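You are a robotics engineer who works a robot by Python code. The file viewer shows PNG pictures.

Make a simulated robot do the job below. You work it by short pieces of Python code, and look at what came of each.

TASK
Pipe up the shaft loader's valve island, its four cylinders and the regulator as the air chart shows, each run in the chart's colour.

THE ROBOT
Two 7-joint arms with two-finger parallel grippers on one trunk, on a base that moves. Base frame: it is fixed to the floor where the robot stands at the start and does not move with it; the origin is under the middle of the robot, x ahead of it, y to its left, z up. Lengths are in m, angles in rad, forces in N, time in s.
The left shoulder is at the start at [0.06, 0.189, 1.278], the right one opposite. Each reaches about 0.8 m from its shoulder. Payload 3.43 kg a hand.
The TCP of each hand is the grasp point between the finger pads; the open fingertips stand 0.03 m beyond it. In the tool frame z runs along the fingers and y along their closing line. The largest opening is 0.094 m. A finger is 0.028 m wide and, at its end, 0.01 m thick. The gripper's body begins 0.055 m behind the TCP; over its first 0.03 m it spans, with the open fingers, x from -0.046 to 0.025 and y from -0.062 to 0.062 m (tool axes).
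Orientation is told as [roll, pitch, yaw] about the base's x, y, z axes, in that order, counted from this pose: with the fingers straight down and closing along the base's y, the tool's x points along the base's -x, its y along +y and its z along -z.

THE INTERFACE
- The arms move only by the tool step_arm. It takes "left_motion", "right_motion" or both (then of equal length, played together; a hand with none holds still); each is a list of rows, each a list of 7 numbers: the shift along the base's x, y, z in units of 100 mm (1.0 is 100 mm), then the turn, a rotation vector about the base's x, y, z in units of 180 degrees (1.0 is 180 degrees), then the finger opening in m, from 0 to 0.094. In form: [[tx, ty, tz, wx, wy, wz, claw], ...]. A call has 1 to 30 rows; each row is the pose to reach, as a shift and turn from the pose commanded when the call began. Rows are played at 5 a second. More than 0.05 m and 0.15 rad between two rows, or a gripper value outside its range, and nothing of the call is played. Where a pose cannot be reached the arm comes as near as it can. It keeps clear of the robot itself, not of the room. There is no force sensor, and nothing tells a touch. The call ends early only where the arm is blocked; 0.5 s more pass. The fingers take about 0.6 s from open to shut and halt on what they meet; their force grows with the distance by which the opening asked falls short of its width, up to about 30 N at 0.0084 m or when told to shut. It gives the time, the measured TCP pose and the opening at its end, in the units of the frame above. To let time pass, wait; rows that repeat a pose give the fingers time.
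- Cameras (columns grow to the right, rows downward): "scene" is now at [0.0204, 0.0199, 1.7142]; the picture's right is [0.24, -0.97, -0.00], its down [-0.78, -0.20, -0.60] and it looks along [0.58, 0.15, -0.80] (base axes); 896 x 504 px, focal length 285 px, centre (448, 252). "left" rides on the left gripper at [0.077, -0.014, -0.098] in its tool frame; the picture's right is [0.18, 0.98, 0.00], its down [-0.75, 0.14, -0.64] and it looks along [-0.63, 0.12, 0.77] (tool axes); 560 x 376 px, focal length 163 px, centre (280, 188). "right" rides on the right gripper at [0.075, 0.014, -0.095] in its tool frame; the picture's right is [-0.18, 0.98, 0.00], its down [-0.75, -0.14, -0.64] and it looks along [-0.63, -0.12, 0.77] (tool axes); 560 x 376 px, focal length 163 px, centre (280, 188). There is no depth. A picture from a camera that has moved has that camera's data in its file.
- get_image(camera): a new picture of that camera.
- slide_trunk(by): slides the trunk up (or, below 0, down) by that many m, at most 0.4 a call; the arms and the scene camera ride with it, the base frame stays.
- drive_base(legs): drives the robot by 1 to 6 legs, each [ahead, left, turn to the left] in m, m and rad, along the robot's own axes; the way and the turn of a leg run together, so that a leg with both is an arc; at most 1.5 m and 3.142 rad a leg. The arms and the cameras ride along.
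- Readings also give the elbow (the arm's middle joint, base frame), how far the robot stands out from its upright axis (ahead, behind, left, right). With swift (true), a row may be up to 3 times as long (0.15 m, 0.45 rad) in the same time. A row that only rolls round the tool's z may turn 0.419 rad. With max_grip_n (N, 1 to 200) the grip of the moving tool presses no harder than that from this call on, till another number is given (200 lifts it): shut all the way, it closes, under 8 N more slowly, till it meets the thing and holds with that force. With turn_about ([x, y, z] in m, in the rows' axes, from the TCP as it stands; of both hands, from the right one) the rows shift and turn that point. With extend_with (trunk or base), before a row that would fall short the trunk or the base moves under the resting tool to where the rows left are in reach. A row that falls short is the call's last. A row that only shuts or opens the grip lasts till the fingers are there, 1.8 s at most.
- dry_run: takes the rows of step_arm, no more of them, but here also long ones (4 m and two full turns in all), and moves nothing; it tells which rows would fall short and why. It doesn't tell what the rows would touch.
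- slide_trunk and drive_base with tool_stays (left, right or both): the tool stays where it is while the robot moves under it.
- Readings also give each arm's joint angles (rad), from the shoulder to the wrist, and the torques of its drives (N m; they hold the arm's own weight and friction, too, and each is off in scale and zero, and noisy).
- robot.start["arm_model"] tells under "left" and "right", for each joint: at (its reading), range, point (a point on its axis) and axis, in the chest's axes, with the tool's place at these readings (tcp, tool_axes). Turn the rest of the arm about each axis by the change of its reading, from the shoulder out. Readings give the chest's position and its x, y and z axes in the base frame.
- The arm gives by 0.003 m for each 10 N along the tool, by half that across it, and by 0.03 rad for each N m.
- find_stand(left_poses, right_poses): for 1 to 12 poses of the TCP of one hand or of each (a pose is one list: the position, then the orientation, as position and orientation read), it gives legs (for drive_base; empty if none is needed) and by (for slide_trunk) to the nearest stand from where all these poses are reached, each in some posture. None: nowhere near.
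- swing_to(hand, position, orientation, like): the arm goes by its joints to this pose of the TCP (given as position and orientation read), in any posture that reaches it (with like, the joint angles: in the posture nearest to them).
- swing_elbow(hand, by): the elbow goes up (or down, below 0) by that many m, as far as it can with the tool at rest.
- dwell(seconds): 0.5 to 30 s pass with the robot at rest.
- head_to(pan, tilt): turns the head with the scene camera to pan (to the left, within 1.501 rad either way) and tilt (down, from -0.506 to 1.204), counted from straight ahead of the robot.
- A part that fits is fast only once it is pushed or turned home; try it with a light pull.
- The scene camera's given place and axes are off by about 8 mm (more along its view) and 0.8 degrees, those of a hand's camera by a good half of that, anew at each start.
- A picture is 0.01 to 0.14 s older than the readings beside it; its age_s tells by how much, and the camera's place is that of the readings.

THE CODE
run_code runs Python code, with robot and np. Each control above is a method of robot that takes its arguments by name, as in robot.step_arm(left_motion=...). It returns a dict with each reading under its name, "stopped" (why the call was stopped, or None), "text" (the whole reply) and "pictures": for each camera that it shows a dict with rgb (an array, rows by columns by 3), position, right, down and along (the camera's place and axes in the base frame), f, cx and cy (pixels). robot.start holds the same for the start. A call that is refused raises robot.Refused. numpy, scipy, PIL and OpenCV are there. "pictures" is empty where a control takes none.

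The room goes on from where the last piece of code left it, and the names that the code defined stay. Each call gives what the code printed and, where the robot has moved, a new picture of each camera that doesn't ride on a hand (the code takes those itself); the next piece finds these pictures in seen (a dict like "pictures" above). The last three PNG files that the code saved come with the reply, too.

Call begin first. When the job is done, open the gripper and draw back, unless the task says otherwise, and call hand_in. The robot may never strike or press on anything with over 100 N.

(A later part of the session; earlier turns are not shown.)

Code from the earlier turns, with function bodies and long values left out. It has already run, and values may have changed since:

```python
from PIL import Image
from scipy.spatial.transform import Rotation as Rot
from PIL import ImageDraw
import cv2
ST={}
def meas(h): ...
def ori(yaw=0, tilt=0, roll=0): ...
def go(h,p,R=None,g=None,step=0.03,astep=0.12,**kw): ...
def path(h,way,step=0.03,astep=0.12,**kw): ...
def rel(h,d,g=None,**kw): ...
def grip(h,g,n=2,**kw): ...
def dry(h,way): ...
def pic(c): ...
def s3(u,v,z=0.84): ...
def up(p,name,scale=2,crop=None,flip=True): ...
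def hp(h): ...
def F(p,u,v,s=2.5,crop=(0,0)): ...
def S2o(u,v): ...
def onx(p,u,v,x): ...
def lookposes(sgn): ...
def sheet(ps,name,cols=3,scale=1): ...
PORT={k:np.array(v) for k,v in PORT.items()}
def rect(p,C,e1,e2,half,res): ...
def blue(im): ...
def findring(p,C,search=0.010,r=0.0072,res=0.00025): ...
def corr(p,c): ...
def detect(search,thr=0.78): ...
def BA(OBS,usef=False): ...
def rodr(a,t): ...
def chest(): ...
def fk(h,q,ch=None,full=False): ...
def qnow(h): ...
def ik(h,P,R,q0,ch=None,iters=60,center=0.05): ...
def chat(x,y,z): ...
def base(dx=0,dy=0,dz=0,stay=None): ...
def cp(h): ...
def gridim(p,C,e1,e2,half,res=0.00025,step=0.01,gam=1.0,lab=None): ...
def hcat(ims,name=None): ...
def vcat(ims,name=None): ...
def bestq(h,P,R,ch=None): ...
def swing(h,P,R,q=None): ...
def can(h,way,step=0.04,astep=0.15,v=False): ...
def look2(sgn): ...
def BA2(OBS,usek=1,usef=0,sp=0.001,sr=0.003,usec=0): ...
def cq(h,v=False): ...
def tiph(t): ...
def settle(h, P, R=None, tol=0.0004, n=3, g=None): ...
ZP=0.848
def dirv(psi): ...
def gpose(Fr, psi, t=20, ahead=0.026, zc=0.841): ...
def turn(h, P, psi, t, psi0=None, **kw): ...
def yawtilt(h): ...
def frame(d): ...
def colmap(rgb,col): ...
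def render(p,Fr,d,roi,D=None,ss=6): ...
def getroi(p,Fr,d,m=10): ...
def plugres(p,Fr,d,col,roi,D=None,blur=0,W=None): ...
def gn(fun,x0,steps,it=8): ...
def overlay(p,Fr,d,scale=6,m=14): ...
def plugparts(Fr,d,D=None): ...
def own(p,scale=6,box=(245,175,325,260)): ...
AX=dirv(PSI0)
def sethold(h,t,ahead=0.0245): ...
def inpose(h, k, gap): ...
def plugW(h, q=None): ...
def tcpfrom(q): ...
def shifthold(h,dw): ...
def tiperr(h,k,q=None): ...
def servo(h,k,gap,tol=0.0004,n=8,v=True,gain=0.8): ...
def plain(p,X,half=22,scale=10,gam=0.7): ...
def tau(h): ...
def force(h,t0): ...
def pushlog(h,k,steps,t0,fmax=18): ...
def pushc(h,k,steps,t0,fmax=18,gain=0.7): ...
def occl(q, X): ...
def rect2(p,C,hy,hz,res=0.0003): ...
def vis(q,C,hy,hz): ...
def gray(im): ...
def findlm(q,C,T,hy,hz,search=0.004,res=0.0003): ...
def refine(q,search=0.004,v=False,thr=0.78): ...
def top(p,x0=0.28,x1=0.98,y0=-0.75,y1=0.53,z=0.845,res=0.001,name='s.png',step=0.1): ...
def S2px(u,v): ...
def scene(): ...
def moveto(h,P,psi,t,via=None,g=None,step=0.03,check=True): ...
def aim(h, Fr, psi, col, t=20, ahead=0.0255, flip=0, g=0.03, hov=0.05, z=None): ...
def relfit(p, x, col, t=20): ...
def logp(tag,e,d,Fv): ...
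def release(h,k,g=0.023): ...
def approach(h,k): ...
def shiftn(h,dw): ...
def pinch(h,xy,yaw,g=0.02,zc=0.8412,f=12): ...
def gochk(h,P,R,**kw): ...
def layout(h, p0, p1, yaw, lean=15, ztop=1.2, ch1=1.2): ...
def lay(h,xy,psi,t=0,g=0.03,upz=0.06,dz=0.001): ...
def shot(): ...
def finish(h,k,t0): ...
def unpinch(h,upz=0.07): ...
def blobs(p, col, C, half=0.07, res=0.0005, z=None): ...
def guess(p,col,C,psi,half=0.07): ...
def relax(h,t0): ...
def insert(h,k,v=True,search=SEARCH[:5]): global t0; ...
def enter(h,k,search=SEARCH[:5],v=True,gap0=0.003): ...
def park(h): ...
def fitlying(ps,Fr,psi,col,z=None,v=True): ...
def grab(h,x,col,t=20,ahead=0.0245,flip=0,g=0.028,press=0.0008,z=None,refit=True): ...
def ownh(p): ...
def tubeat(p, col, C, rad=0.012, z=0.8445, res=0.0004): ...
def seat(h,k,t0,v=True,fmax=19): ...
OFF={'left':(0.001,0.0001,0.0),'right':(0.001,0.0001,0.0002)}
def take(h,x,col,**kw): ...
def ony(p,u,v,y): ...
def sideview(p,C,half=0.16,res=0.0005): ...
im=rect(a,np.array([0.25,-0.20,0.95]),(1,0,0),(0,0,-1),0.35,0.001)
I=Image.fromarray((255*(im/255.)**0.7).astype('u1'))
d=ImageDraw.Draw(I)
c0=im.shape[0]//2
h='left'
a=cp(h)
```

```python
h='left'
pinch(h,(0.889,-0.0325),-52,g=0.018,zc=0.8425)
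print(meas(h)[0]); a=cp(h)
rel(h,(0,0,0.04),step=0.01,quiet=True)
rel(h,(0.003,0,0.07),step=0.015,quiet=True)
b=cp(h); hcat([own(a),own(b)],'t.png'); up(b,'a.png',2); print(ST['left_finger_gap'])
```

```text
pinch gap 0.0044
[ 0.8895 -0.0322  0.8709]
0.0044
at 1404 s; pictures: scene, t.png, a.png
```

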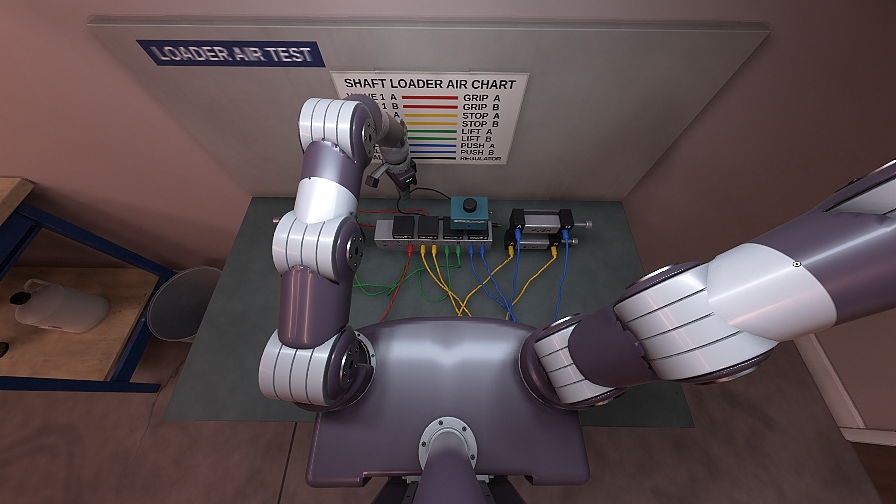

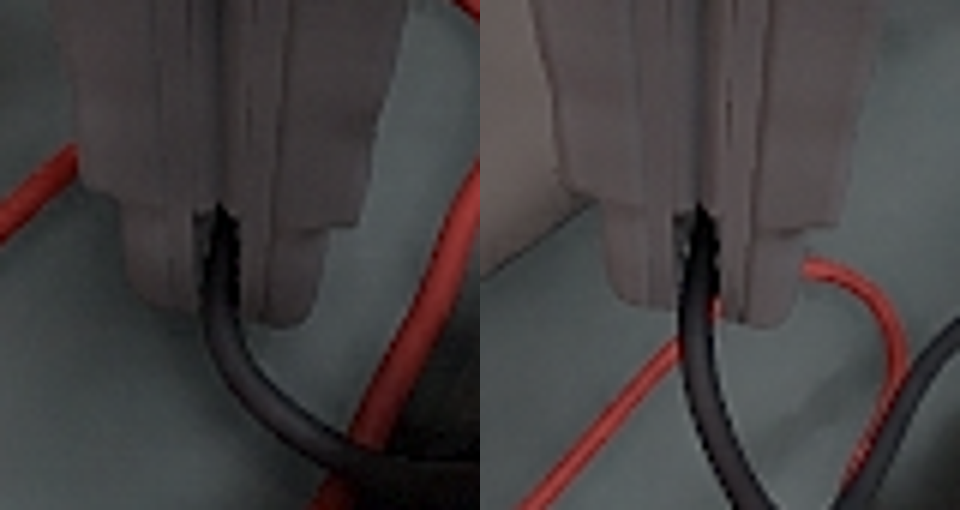

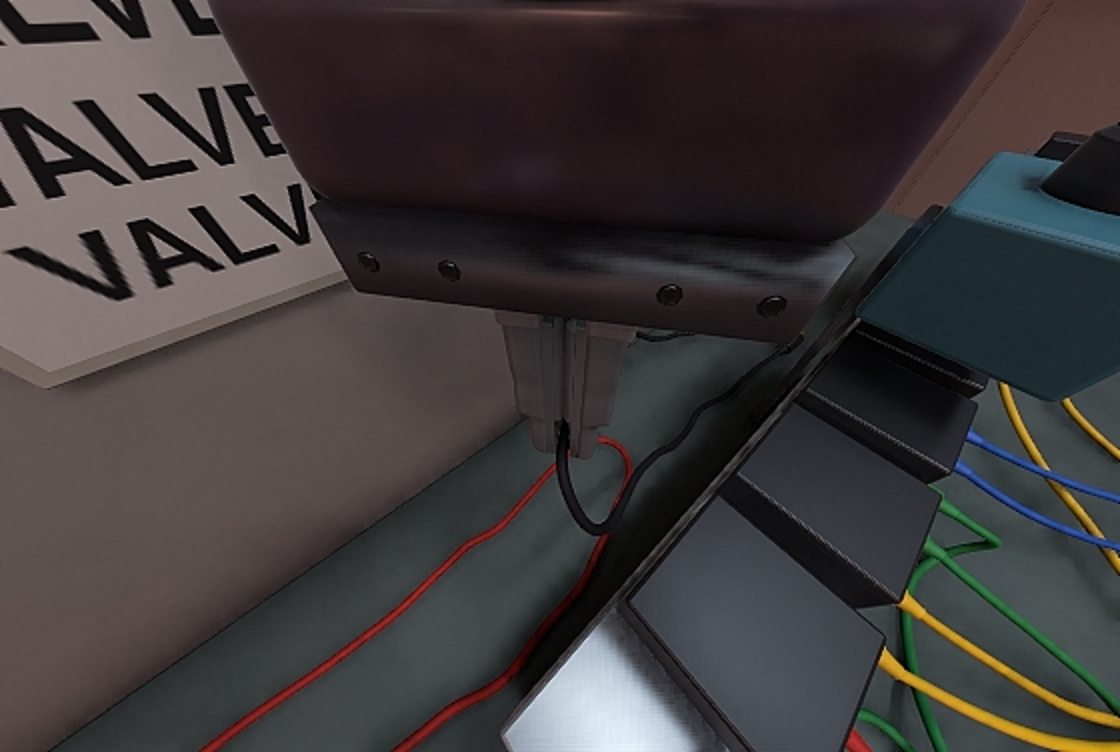

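```python
h='left'
gochk(h,np.array([0.885,-0.02,1.03]),ori(-52,0),step=0.012)
base(dz=0.09); base(dz=0.10)
gochk(h,np.array([0.875,0.0,1.25]),Rot.from_euler('y',-10,degrees=True).as_matrix()@ori(-52,0),step=0.012)
robot.dwell(seconds=1)
a=cp(h); up(a,'a.png',2); print(meas(h)[0],qnow(h))
p=scene(); up(p,'s.png',4,(320,130,560,290),flip=False)
```

```text
chest [ 0.3391 -0.1697  1.3124]
chest [ 0.3391 -0.1699  1.4091]
[ 0.8728 -0.0007  1.25  ] [-0.061  0.757 -0.087  1.731 -0.017  0.565 -0.846]
at 1412 s; pictures: scene, a.png, s.png
```

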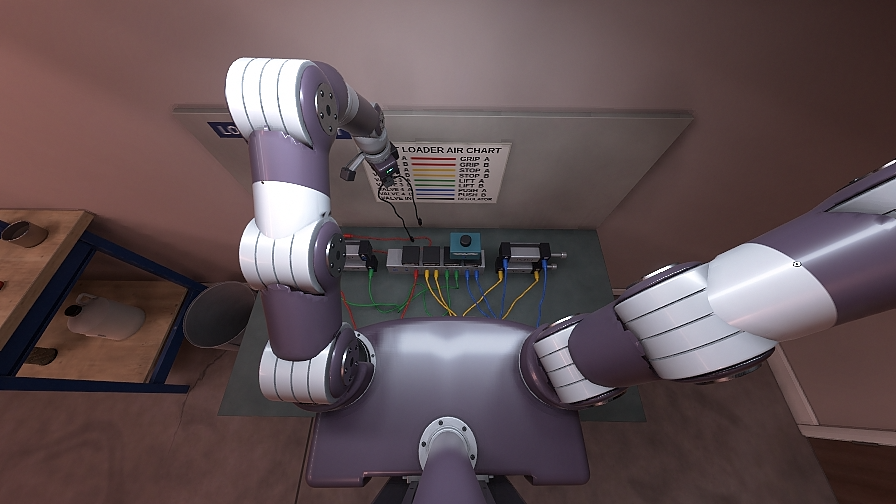

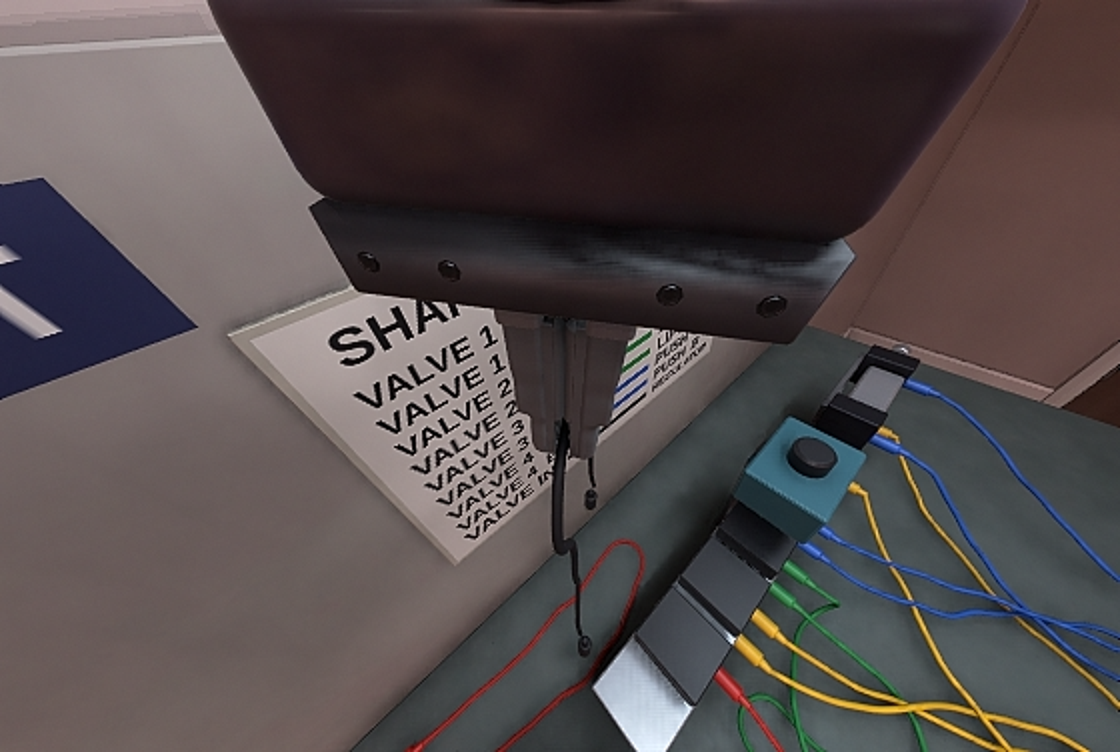

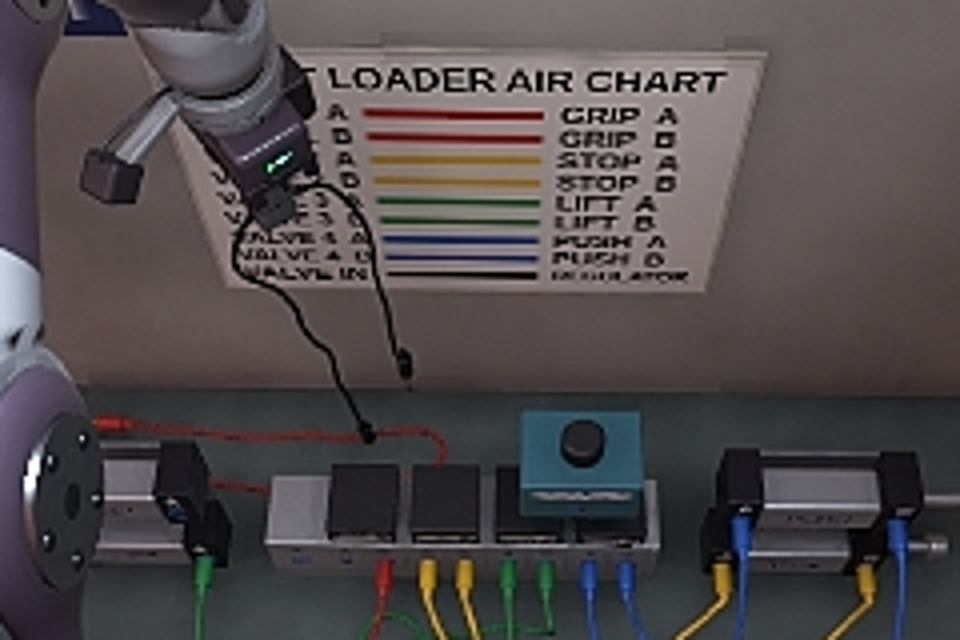

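```python
h='left'
Rl=lambda l,yaw: Rot.from_euler('y',-l,degrees=True).as_matrix()@ori(yaw,0)
gochk(h,np.array([0.87,0.02,1.37]),Rl(25,-60),step=0.012)
gochk(h,np.array([0.80,0.02,1.38]),Rl(22,-90),step=0.012)
robot.dwell(seconds=0.7)
base(-0.20,0.0)
base(0,0.26)
robot.dwell(seconds=1.5)
print(meas(h)[0],meas('right')[0])
a=cp(h); up(a,'a.png',2)
p=scene(); top(p,0.25,1.0,-0.5,0.6,0.848,0.0012,'s.png')
```

```text
chest [ 0.1371 -0.1731  1.4098]
chest [0.1338 0.0968 1.41  ]
[0.5956 0.2899 1.3815] [ 0.3367 -0.3912  1.2626]
at 1427 s; pictures: scene, a.png, s.png
```

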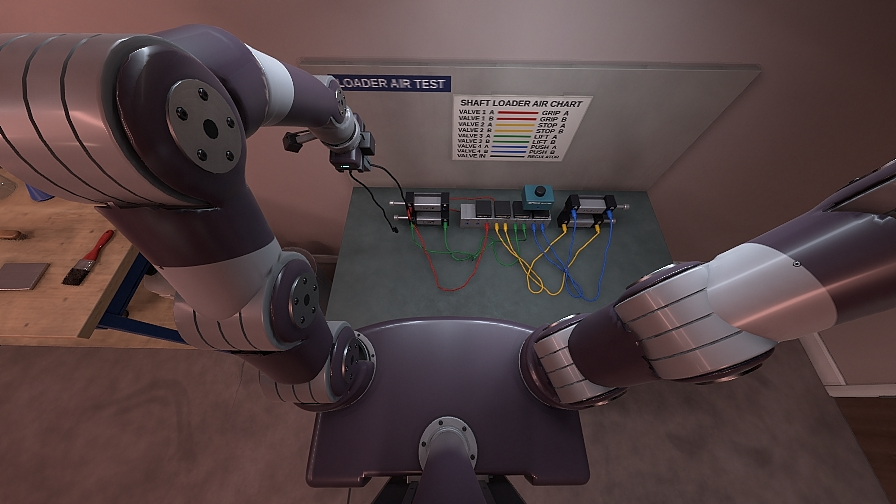

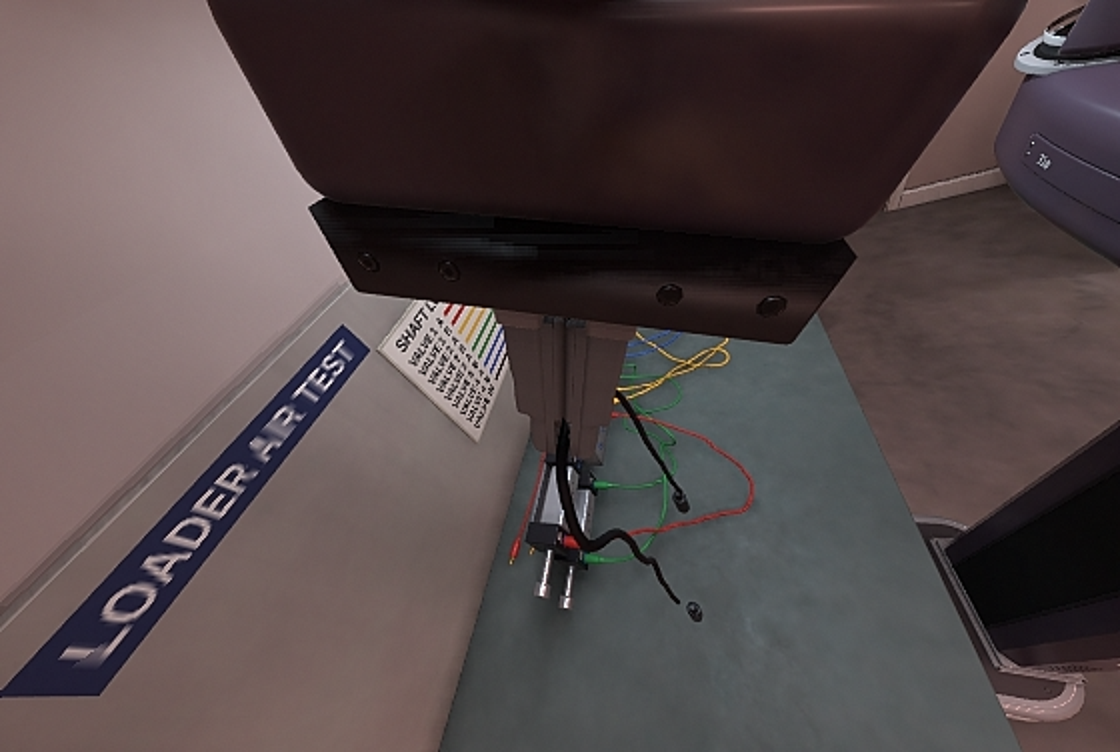

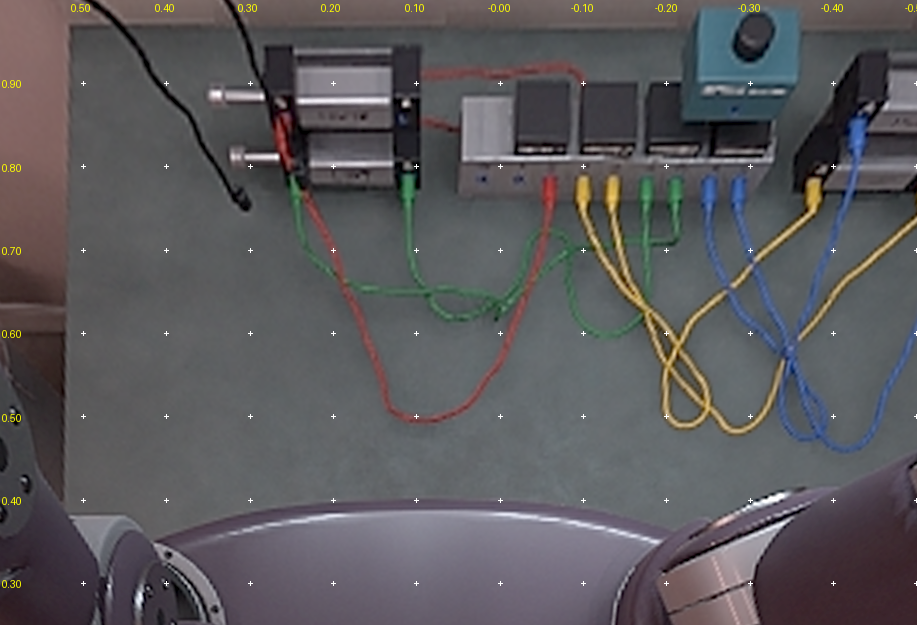

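```python
h='left'
for P,cz in (((0.37,0.41,0.873),1.2),((0.43,0.41,0.93),1.2),((0.7,0.41,1.25),1.41)):
    q,e,mg=bestq(h,P,Rl(15 if P[2]>1.2 else 0,-90),chat(0.134,0.097,cz)); print(np.round(q,2),e,mg)
gochk(h,np.array([0.66,0.41,1.34]),Rl(20,-90),step=0.012)
layout(h,(0.70,0.41),(0.38,0.41),-90,ztop=1.22)
unpinch(h)
moveto(h,(0.42,0.56,1.04),-30,0)
p=scene(); top(p,0.25,1.0,-0.2,0.6,0.848,0.0008,'s.png')
```

```text
[ 0.61  0.4   0.93  1.96  0.01 -0.15 -2.19] 2.3041570811541863e-16 0.6016322043763949
[ 0.48  0.3   0.76  1.96 -0.01  0.12 -2.05] 1.8176520182798773e-16 0.6031225005625027
[ 0.27  0.64  0.33  1.32  0.12  0.6  -1.93] 7.061448313384043e-16 0.35658010734682877
laid [0.3801 0.4119 0.8759] [0.1336 0.0947 1.2015]
at 1458 s; pictures: scene, s.png
```

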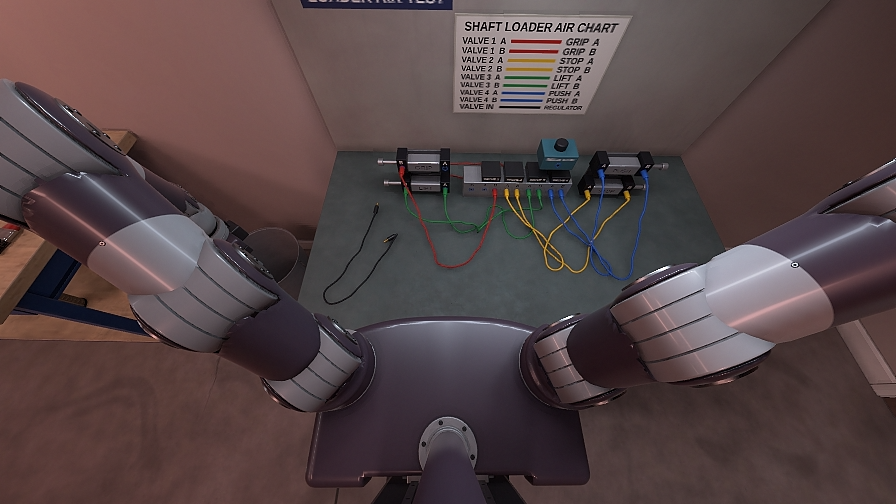

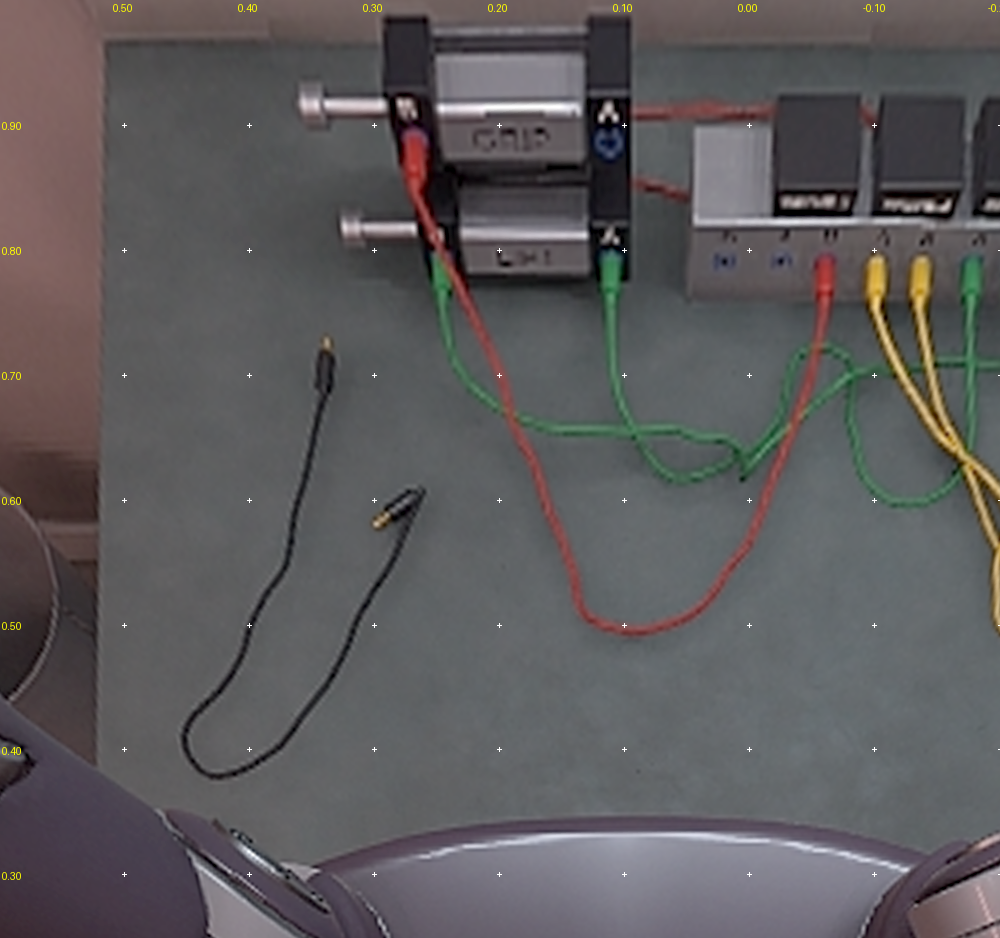

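```python
h='left'
moveto(h,(0.66,0.36,0.97),-4,12,g=0.028)
x,a=aim(h,(0.718,0.339),-4,'black')
o=overlay(a,np.r_[x[:2],ZP],dirv(x[2]),8,16)
u0,v0,u1,v1=getroi(a,np.r_[x[:2],ZP],dirv(x[2]),16)
m=Image.fromarray((colmap(a['rgb'][v0:v1,u0:u1],'black')*255).astype('u1')[::-1,::-1]).resize(((u1-u0)*8,(v1-v0)*8),Image.BICUBIC).convert('RGB')
hcat([o,m],'t.png')
```

```text
fit [ 0.7154  0.3401 -5.9926] rms 0.145
at 1462 s; pictures: scene, t.png
```

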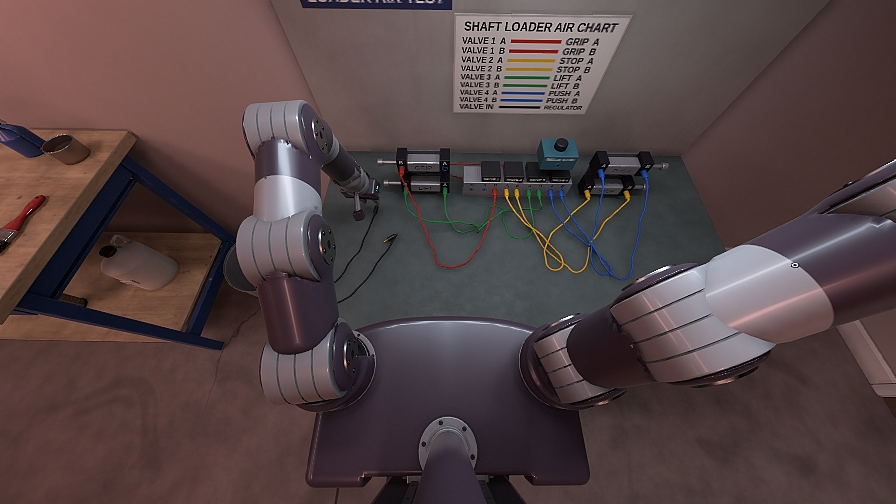

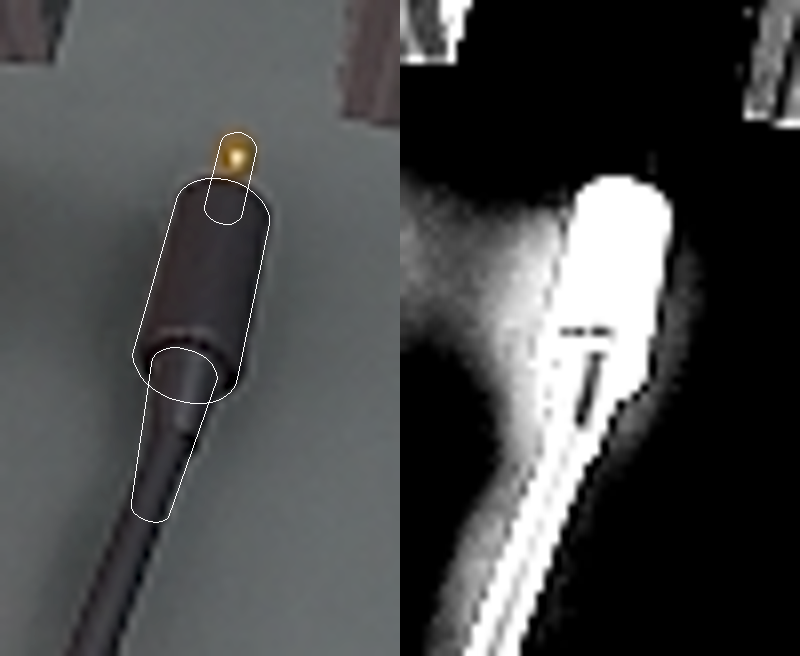

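```python
_colmap0=colmap
def colmap(rgb,col):
    if col!='black': return _colmap0(rgb,col)
    f=cv2.GaussianBlur(rgb.astype('f4'),(0,0),0.6); R_,G_,B_=f[...,0],f[...,1],f[...,2]
    v=((R_+B_)/2-G_)/(f.max(-1)+10)
    m=np.clip((v-BLK[0])/(BLK[1]-BLK[0]),0,1)
    return m*(1-_colmap0(rgb,'gold'))
roi=a['rgb'][v0:v1,u0:u1].astype('f4'); f=cv2.GaussianBlur(roi,(0,0),0.6)
v=((f[...,0]+f[...,2])/2-f[...,1])/(f.max(-1)+10)
vv=v[::-1,::-1]; print(np.round(vv[35,10:40]*100)); print(roi[::-1,::-1][35,10:40].T.astype(int))
BLK=(-0.04,0.07)
x=fitlying([a],x[:2],x[2],'black')
o=overlay(a,np.r_[x[:2],ZP],dirv(x[2]),8,16)
m=Image.fromarray((colmap(a['rgb'][v0:v1,u0:u1],'black')*255).astype('u1')[::-1,::-1]).resize(((u1-u0)*8,(v1-v0)*8),Image.BICUBIC).convert('RGB')
hcat([o,m],'t.png')
```

```text
[-2. -1. -1. -2. -2. -3. -3. -1.  1.  5.  9. 10. 10.  8.  8.  8.  7.  6.  6.  5.  4.  3. -1. -2. -3. -3. -3. -3. -2. -2.]
[[47 46 44 44 40 38 36 35 38 40 29 32 31 31 31 31 32 31 26 24 20 14 37 58 55 54 55 58 60 61]
 [50 48 46 46 42 41 39 37 37 35 22 25 25 27 27 27 30 29 25 23 20 15 39 62 59 58 60 63 64 65]
 [50 49 47 46 42 40 39 37 37 35 23 27 27 29 30 31 33 32 28 26 23 18 41 62 59 58 60 63 65 66]]
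fit [ 0.7157  0.3403 -5.2812] rms 0.084
at 1462 s; pictures: t.png
```

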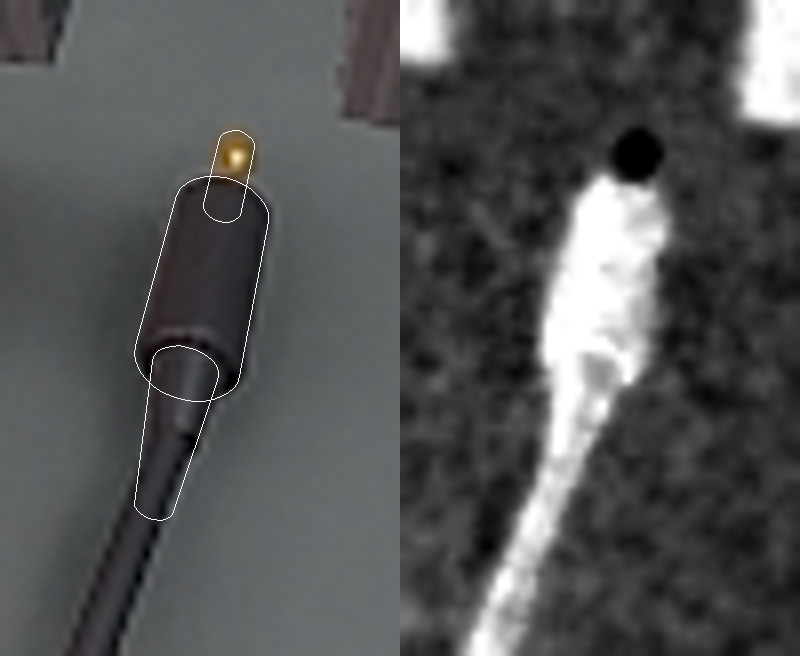

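```python
BLK=(-0.01,0.045)
x=fitlying([a],x[:2],x[2],'black')
r3=take(h,x,'black')
hcat([own(q) for q in r3],'t.png')
```

```text
fit [ 0.7158  0.3403 -5.1038] rms 0.055
fit [ 0.7146  0.3414 -5.1976] rms 0.064
grab dz -0.5 Fz -3.3 gap 0.0125
rel [ 0.0236 -0.0008  0.0127]
at 1466 s; pictures: scene, t.png
```

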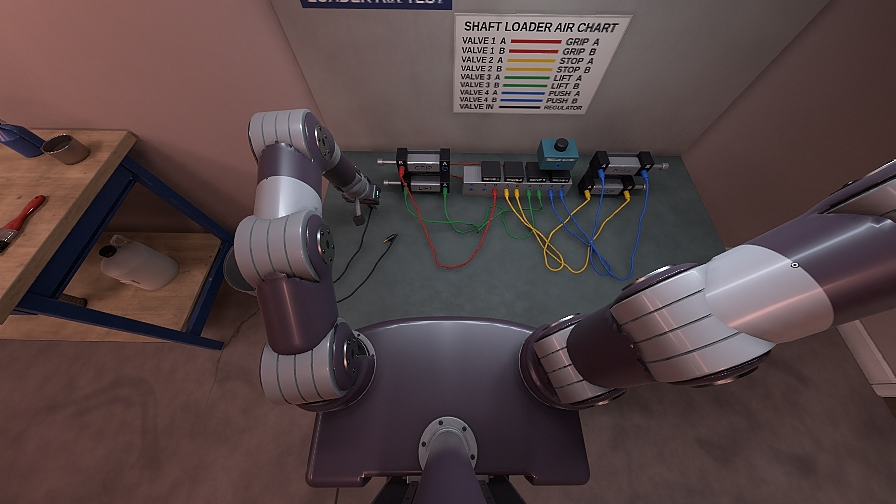

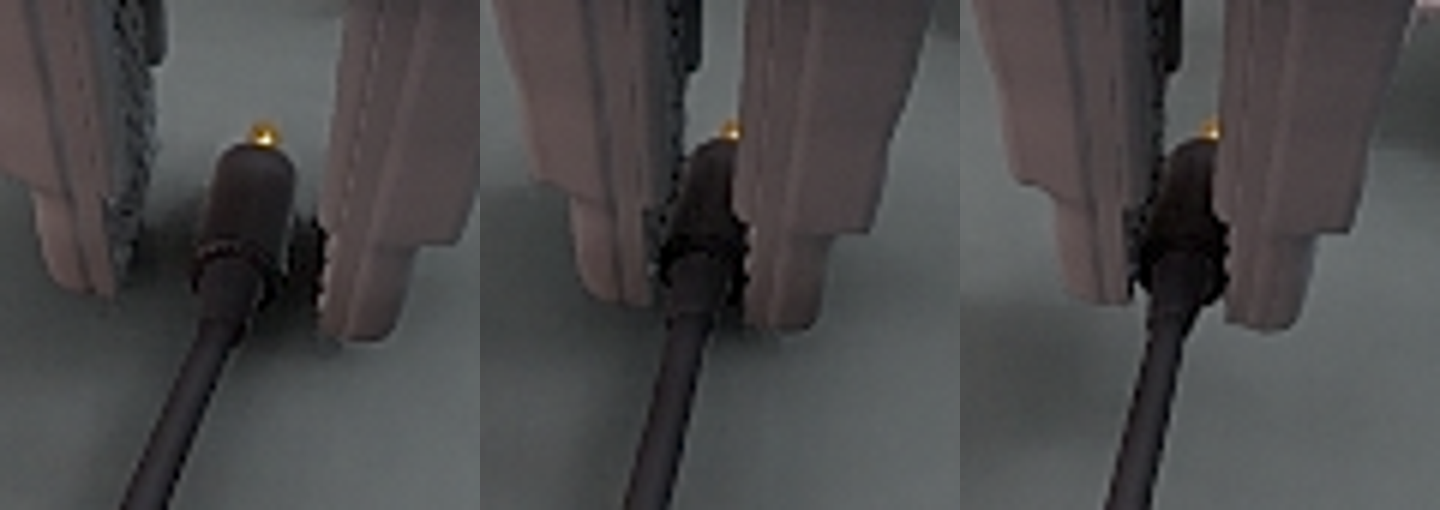

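```python
h='left'
moveto(h,(0.60,0.33,1.02),0,20,step=0.02)
base(0.015,-0.17)
moveto(h,(0.62,0.03,1.0),0,20,step=0.02)
moveto(h,(0.66,0.024,0.95),0,20,step=0.02)
approach(h,'IN')
a=cp(h); up(a,'a.png',2)
p=scene(); top(p,0.25,1.0,-0.2,0.6,0.848,0.0008,'s.png')
```

```text
chest [ 0.1531 -0.0723  1.2033]
q [-0.234  1.073 -0.084  1.669  2.69  -0.15  -2.503] tip [-8.1 -1.8  0.4]
at 1476 s; pictures: scene, a.png, s.png
```

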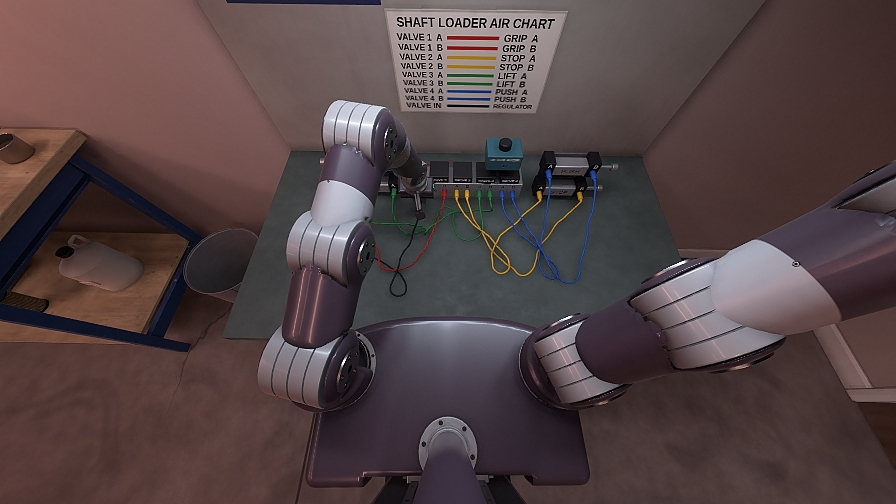

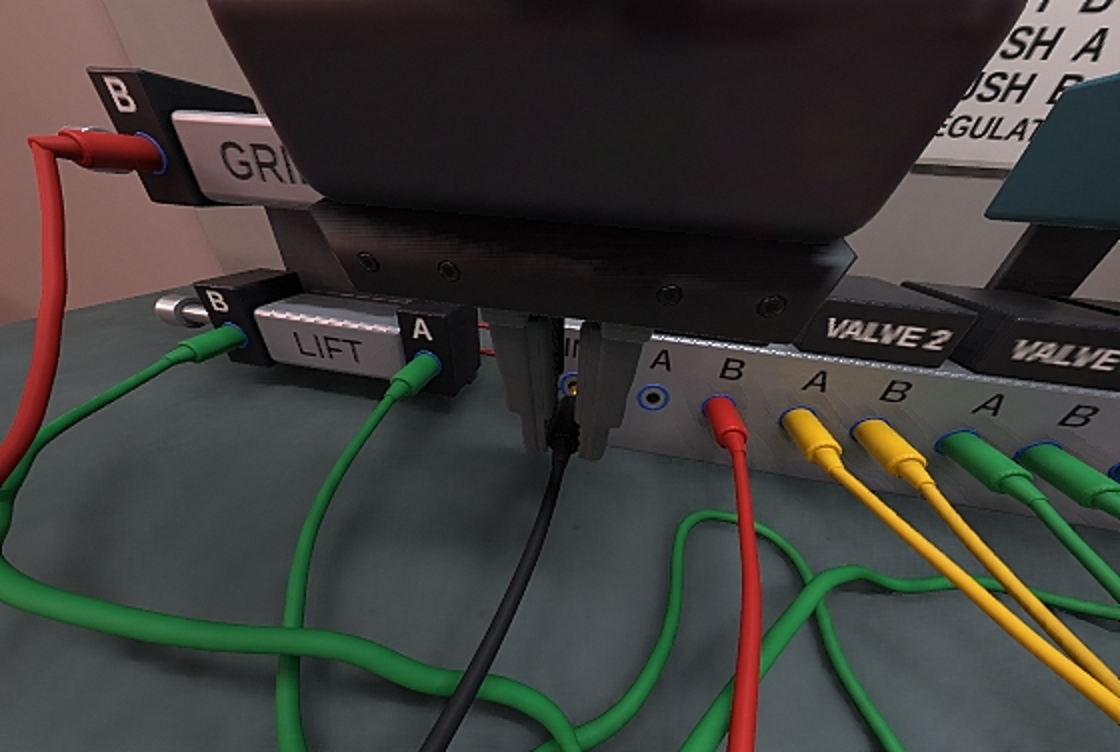

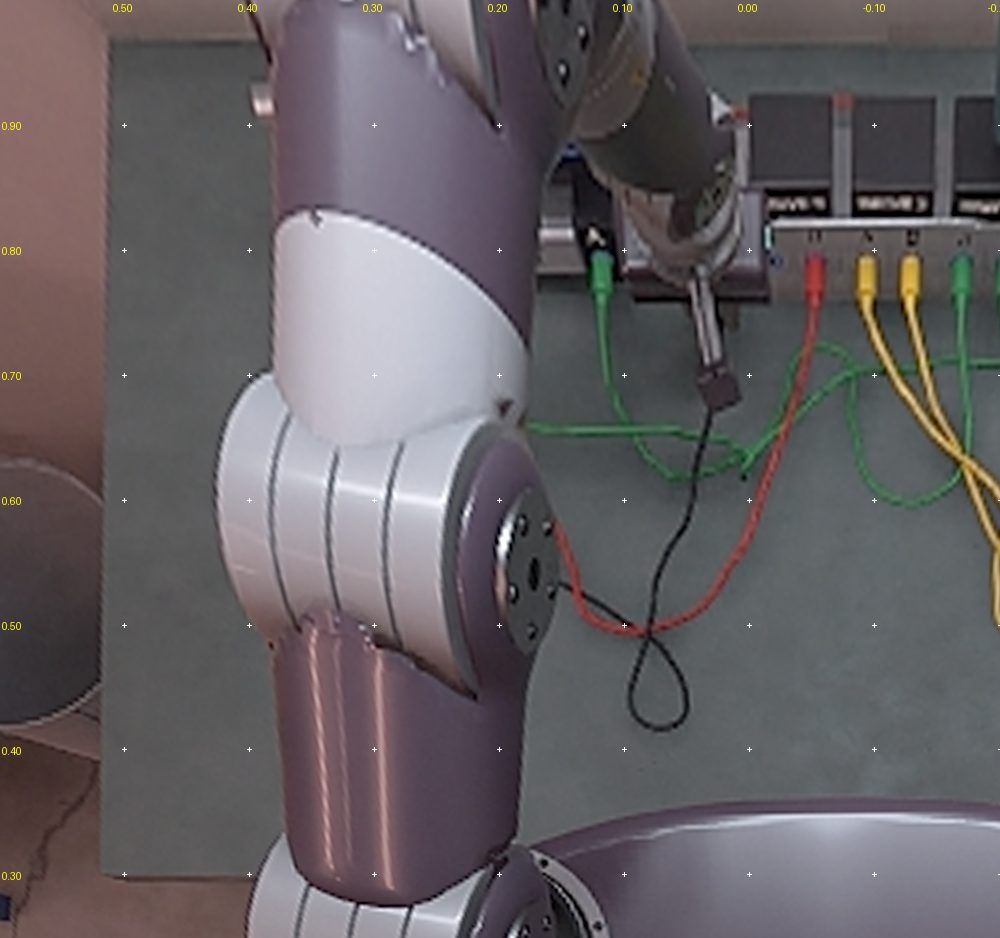

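```python
ok=insert('left','IN'); print(ok, qnow('left'))
```

```text
enter (-2.7 0.2 -1.2|1) (-0.4 0.4 -0.0|0) (-0.4 0.5 -0.0|-0) (1.3 -0.2 -0.2|1) (1.4 -0.3 -0.1|2) (1.7 0.5 -0.6|5) (1.6 0.6 -0.6|3) (1.6 0.6 -0.6|3) (1.7 0.2 0.1|5) (1.7 0.1 0.4|6) (1.4 0.3 0.9|2) (1.5 0.1 1.1|6) (1.4 0.1 1.1|4) (1.3 0.0 1.1|2) (1.4 0.3 -0.1|2) (1.5 0.3 -0.1|1) (2.8 -0.5 -2.2|2) (2.9 -0.5 -2.2|4) (2.9 -0.5 -2.2|2) (2.8 -0.2 -1.9|3) (2.7 -0.1 -1.9|4) (2.7 -0.1 -1.9|4) (2.7 -0.1 -1.9|3) (2.7 -0.1 -1.8|7) (2.7 -0.1 -1.8|6) (1.5 -0.8 4.6|5) (1.5 -0.3 4.1|6) (1.4 0.8 3.2|4) (1.4 1.4 1.6|4) (1.5 1.0 1.1|4) (1.4 0.1 1.2|2) (1.4 -0.1 1.5|6) (1.3 -0.0 2.2|1) (1.4 0.5 0.9|1) (1.7 0.5 0.4|6) (1.7 0.5 0.3|4) (3.2 -0.1 -2.6|2) (3.3 -0.1 -3.1|4)
  push 4.4/2 5.7/3 6.7/4 8.9/5 9.9/5 9.9/8 10.0/12 10.8/14 11.5/16 12.1/19 side [-0.5 -1.5]
  push 12.2/5 12.2/7 12.2/10 12.2/13 12.2/18 side [ 0.3 -1.2]
  pull 12.3/11 12.4/2 12.3/-2 12.4/-5 hole at [-0.15 -2.71] home True
NOT HOME
False [-0.223  1.133 -0.108  1.567  2.822 -0.215 -2.648]
at 1506 s; pictures: scene, t.png
```

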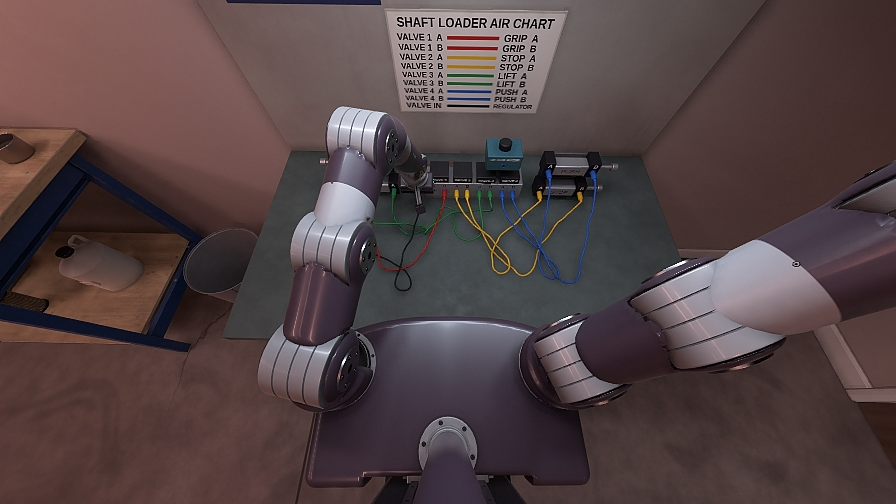

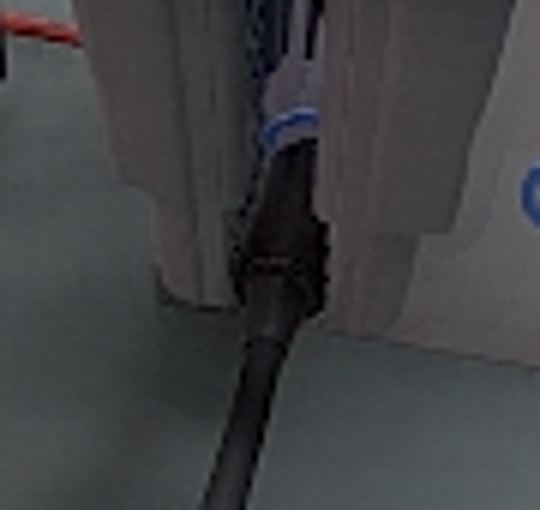

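```python
h='left'
o=release(h,'IN'); q=cq(h,True)
hcat([o,overlay(q,PORT['1B'],AX,7,18),overlay(q,PORT['LA'],AX,7,18)],'t.png'); print(qnow(h))
P,R=inpose(h,'IN',-0.012)
for cx in (0.15,0.12):
    for cz in (1.2,1.16,1.13):
        q_,e,mg=bestq(h,P,R,chat(cx,-0.072,cz)); print(cx,cz,np.round(q_,2),round(e,4),round(mg,2))
```

```text
marks ['tIN', 't1B', 't2A', 't2B', 't3A', 't3B', 'tLA', 'tLB', 'LIFT', 'V2', 'V3'] dpos mm [0.3 0.3 0.2] drot [-0.4  1.   0.1] res 0.6
[-0.234  0.96  -0.082  1.74   2.758 -0.19  -2.571]
0.15 1.2 [-0.2   0.88  0.5   1.15 -0.24  0.28  0.41] 0.0 0.68
0.15 1.16 [-0.2   0.79  0.47  1.22 -0.2   0.33  0.37] 0.0 0.63
0.15 1.13 [-0.2   0.73  0.44  1.26 -0.17  0.38  0.34] 0.0 0.58
0.12 1.2 [-0.19  1.    0.4   1.03 -0.17  0.37  0.32] 0.0 0.59
0.12 1.16 [-0.19  0.9   0.39  1.09 -0.15  0.42  0.3 ] 0.0 0.54
0.12 1.13 [-0.19  0.84  0.37  1.13 -0.13  0.47  0.29] 0.0 0.49
at 1509 s; pictures: scene, t.png
```

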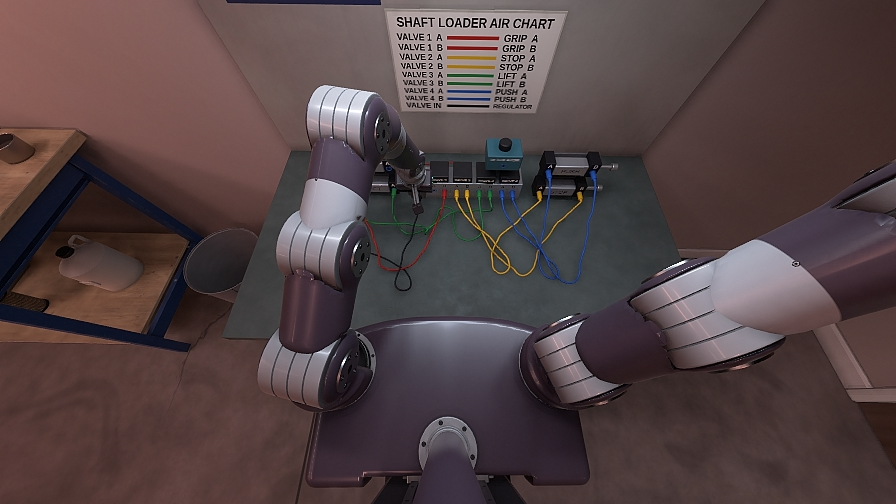

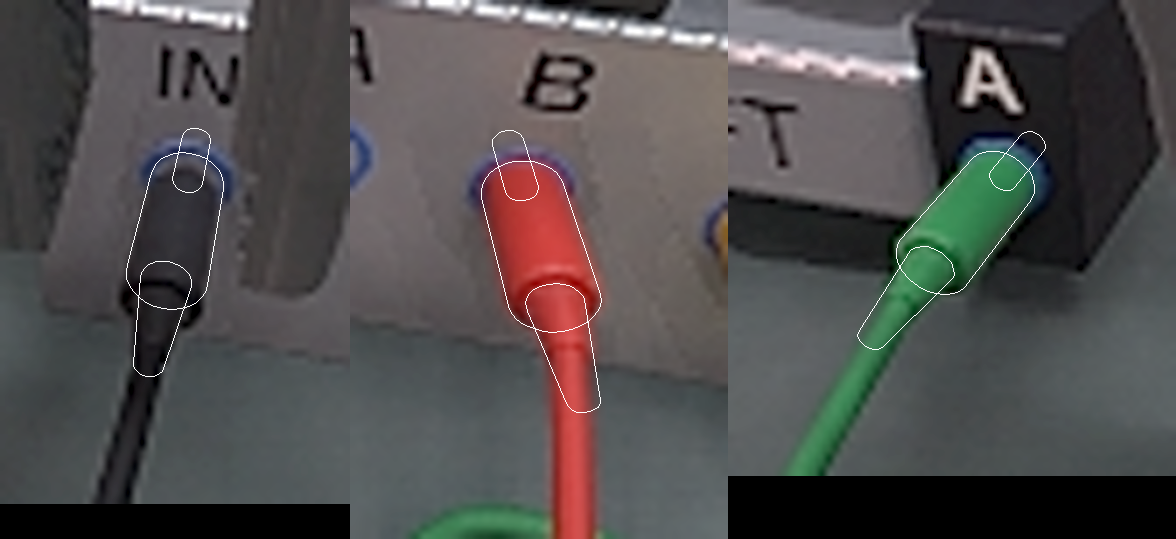

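```python
h='left'
P,R=inpose(h,'IN',-0.010)
gochk(h,P+[-0.06,0,0.07],R,step=0.015)
base(dz=0.17)
swing(h,(0.62,0.05,1.19),ori(0,8))
base(dz=-0.17)
moveto(h,P+[-0.028,0,0.045],0,20,g=0.025)
print(qnow(h))
def repush(h,k,dep=0.010):
    P,R=inpose(h,k,-dep)
    gochk(h,P+[-0.008,0,0.025],R,step=0.01)
    gochk(h,P+[0,0,0.008],R,step=0.008)
    gochk(h,P+[0,0,0.001],R,step=0.008)
    for i in range(3):
        e,d,q=tiperr(h,k); print(np.round(e*1000,1))
        er=e-[dep,0,0]
        if np.abs(er).max()<0.0005: break
        rel(h,-0.7*er,quiet=True,step=0.004)
    t0=tau(h); o1=own(q)
    grip(h,0.0,3,quiet=True); print(ST[h+'_finger_gap'],force(h,t0))
    q=cq(h); hcat([o1,own(q)],'a.png')
    relax(h,t0)
    return finish(h,k,t0)
sethold(h,20); shiftn(h,OFF[h])
print(repush(h,'IN',0.0095))
```

```text
chest [ 0.1522 -0.073   1.3575]
plan [-0.19  0.41  0.4   1.69 -0.05  0.51  0.21] 0.0 0.45
left [0.6193 0.0504 1.1908] [-0.199  0.473  0.246  1.799 -0.054  0.483  0.223]
chest [ 0.1536 -0.0725  1.189 ]
[-0.243  0.75   0.304  1.515 -0.307  0.241  0.503]
[10.4 -0.2  1. ]
[9.3 0.  0.1]
0.0121 [-0.1633  0.2197  0.5325]
  push 9.0/2 9.1/6 9.3/9 10.0/12 10.4/14 13.3/11 14.6/13 14.7/17 15.0/18 side [-0.1 -0. ]
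  pull 15.2/11 15.3/3 15.2/-3 hole at [-0.18  0.13] home True
True
at 1534 s; pictures: scene, a.png, t.png
```

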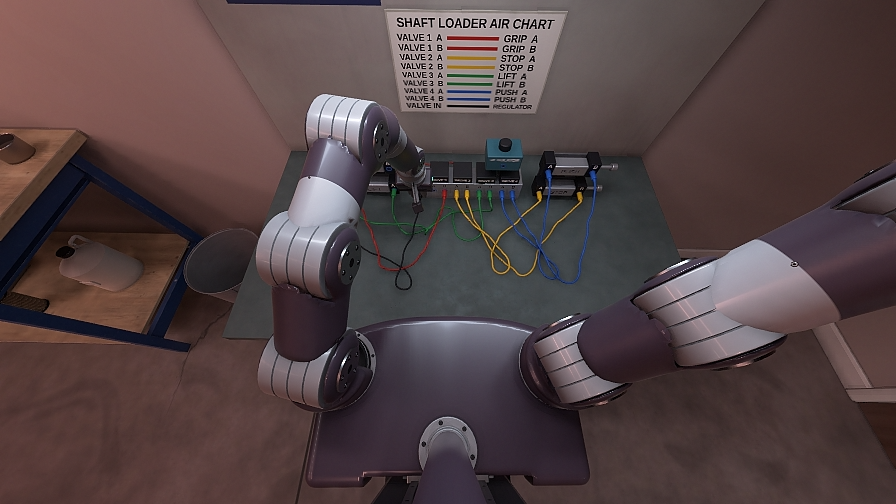

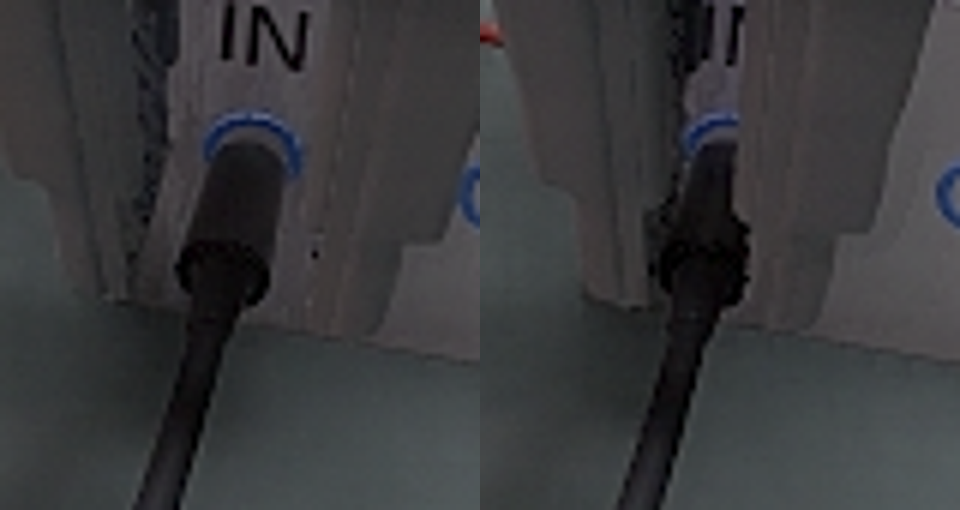

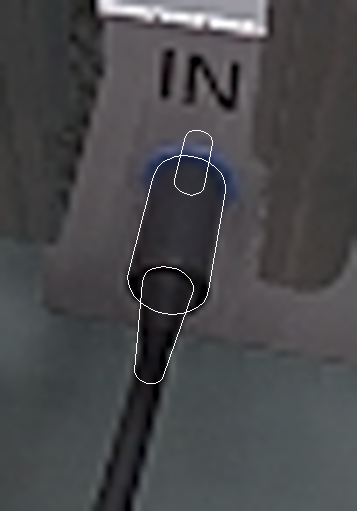

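```python
h='left'
moveto(h,(0.66,0.03,1.03),0,8)
moveto(h,(0.58,0.26,1.03),0,5)
a=cp(h); top(a,0.38,0.80,-0.02,0.45,0.846,0.0005,'s.png',0.05); print(qnow(h))
```

```text
[ 0.36   0.417  0.286  1.801  0.065  0.56  -0.44 ]
at 1538 s; pictures: scene, s.png
```

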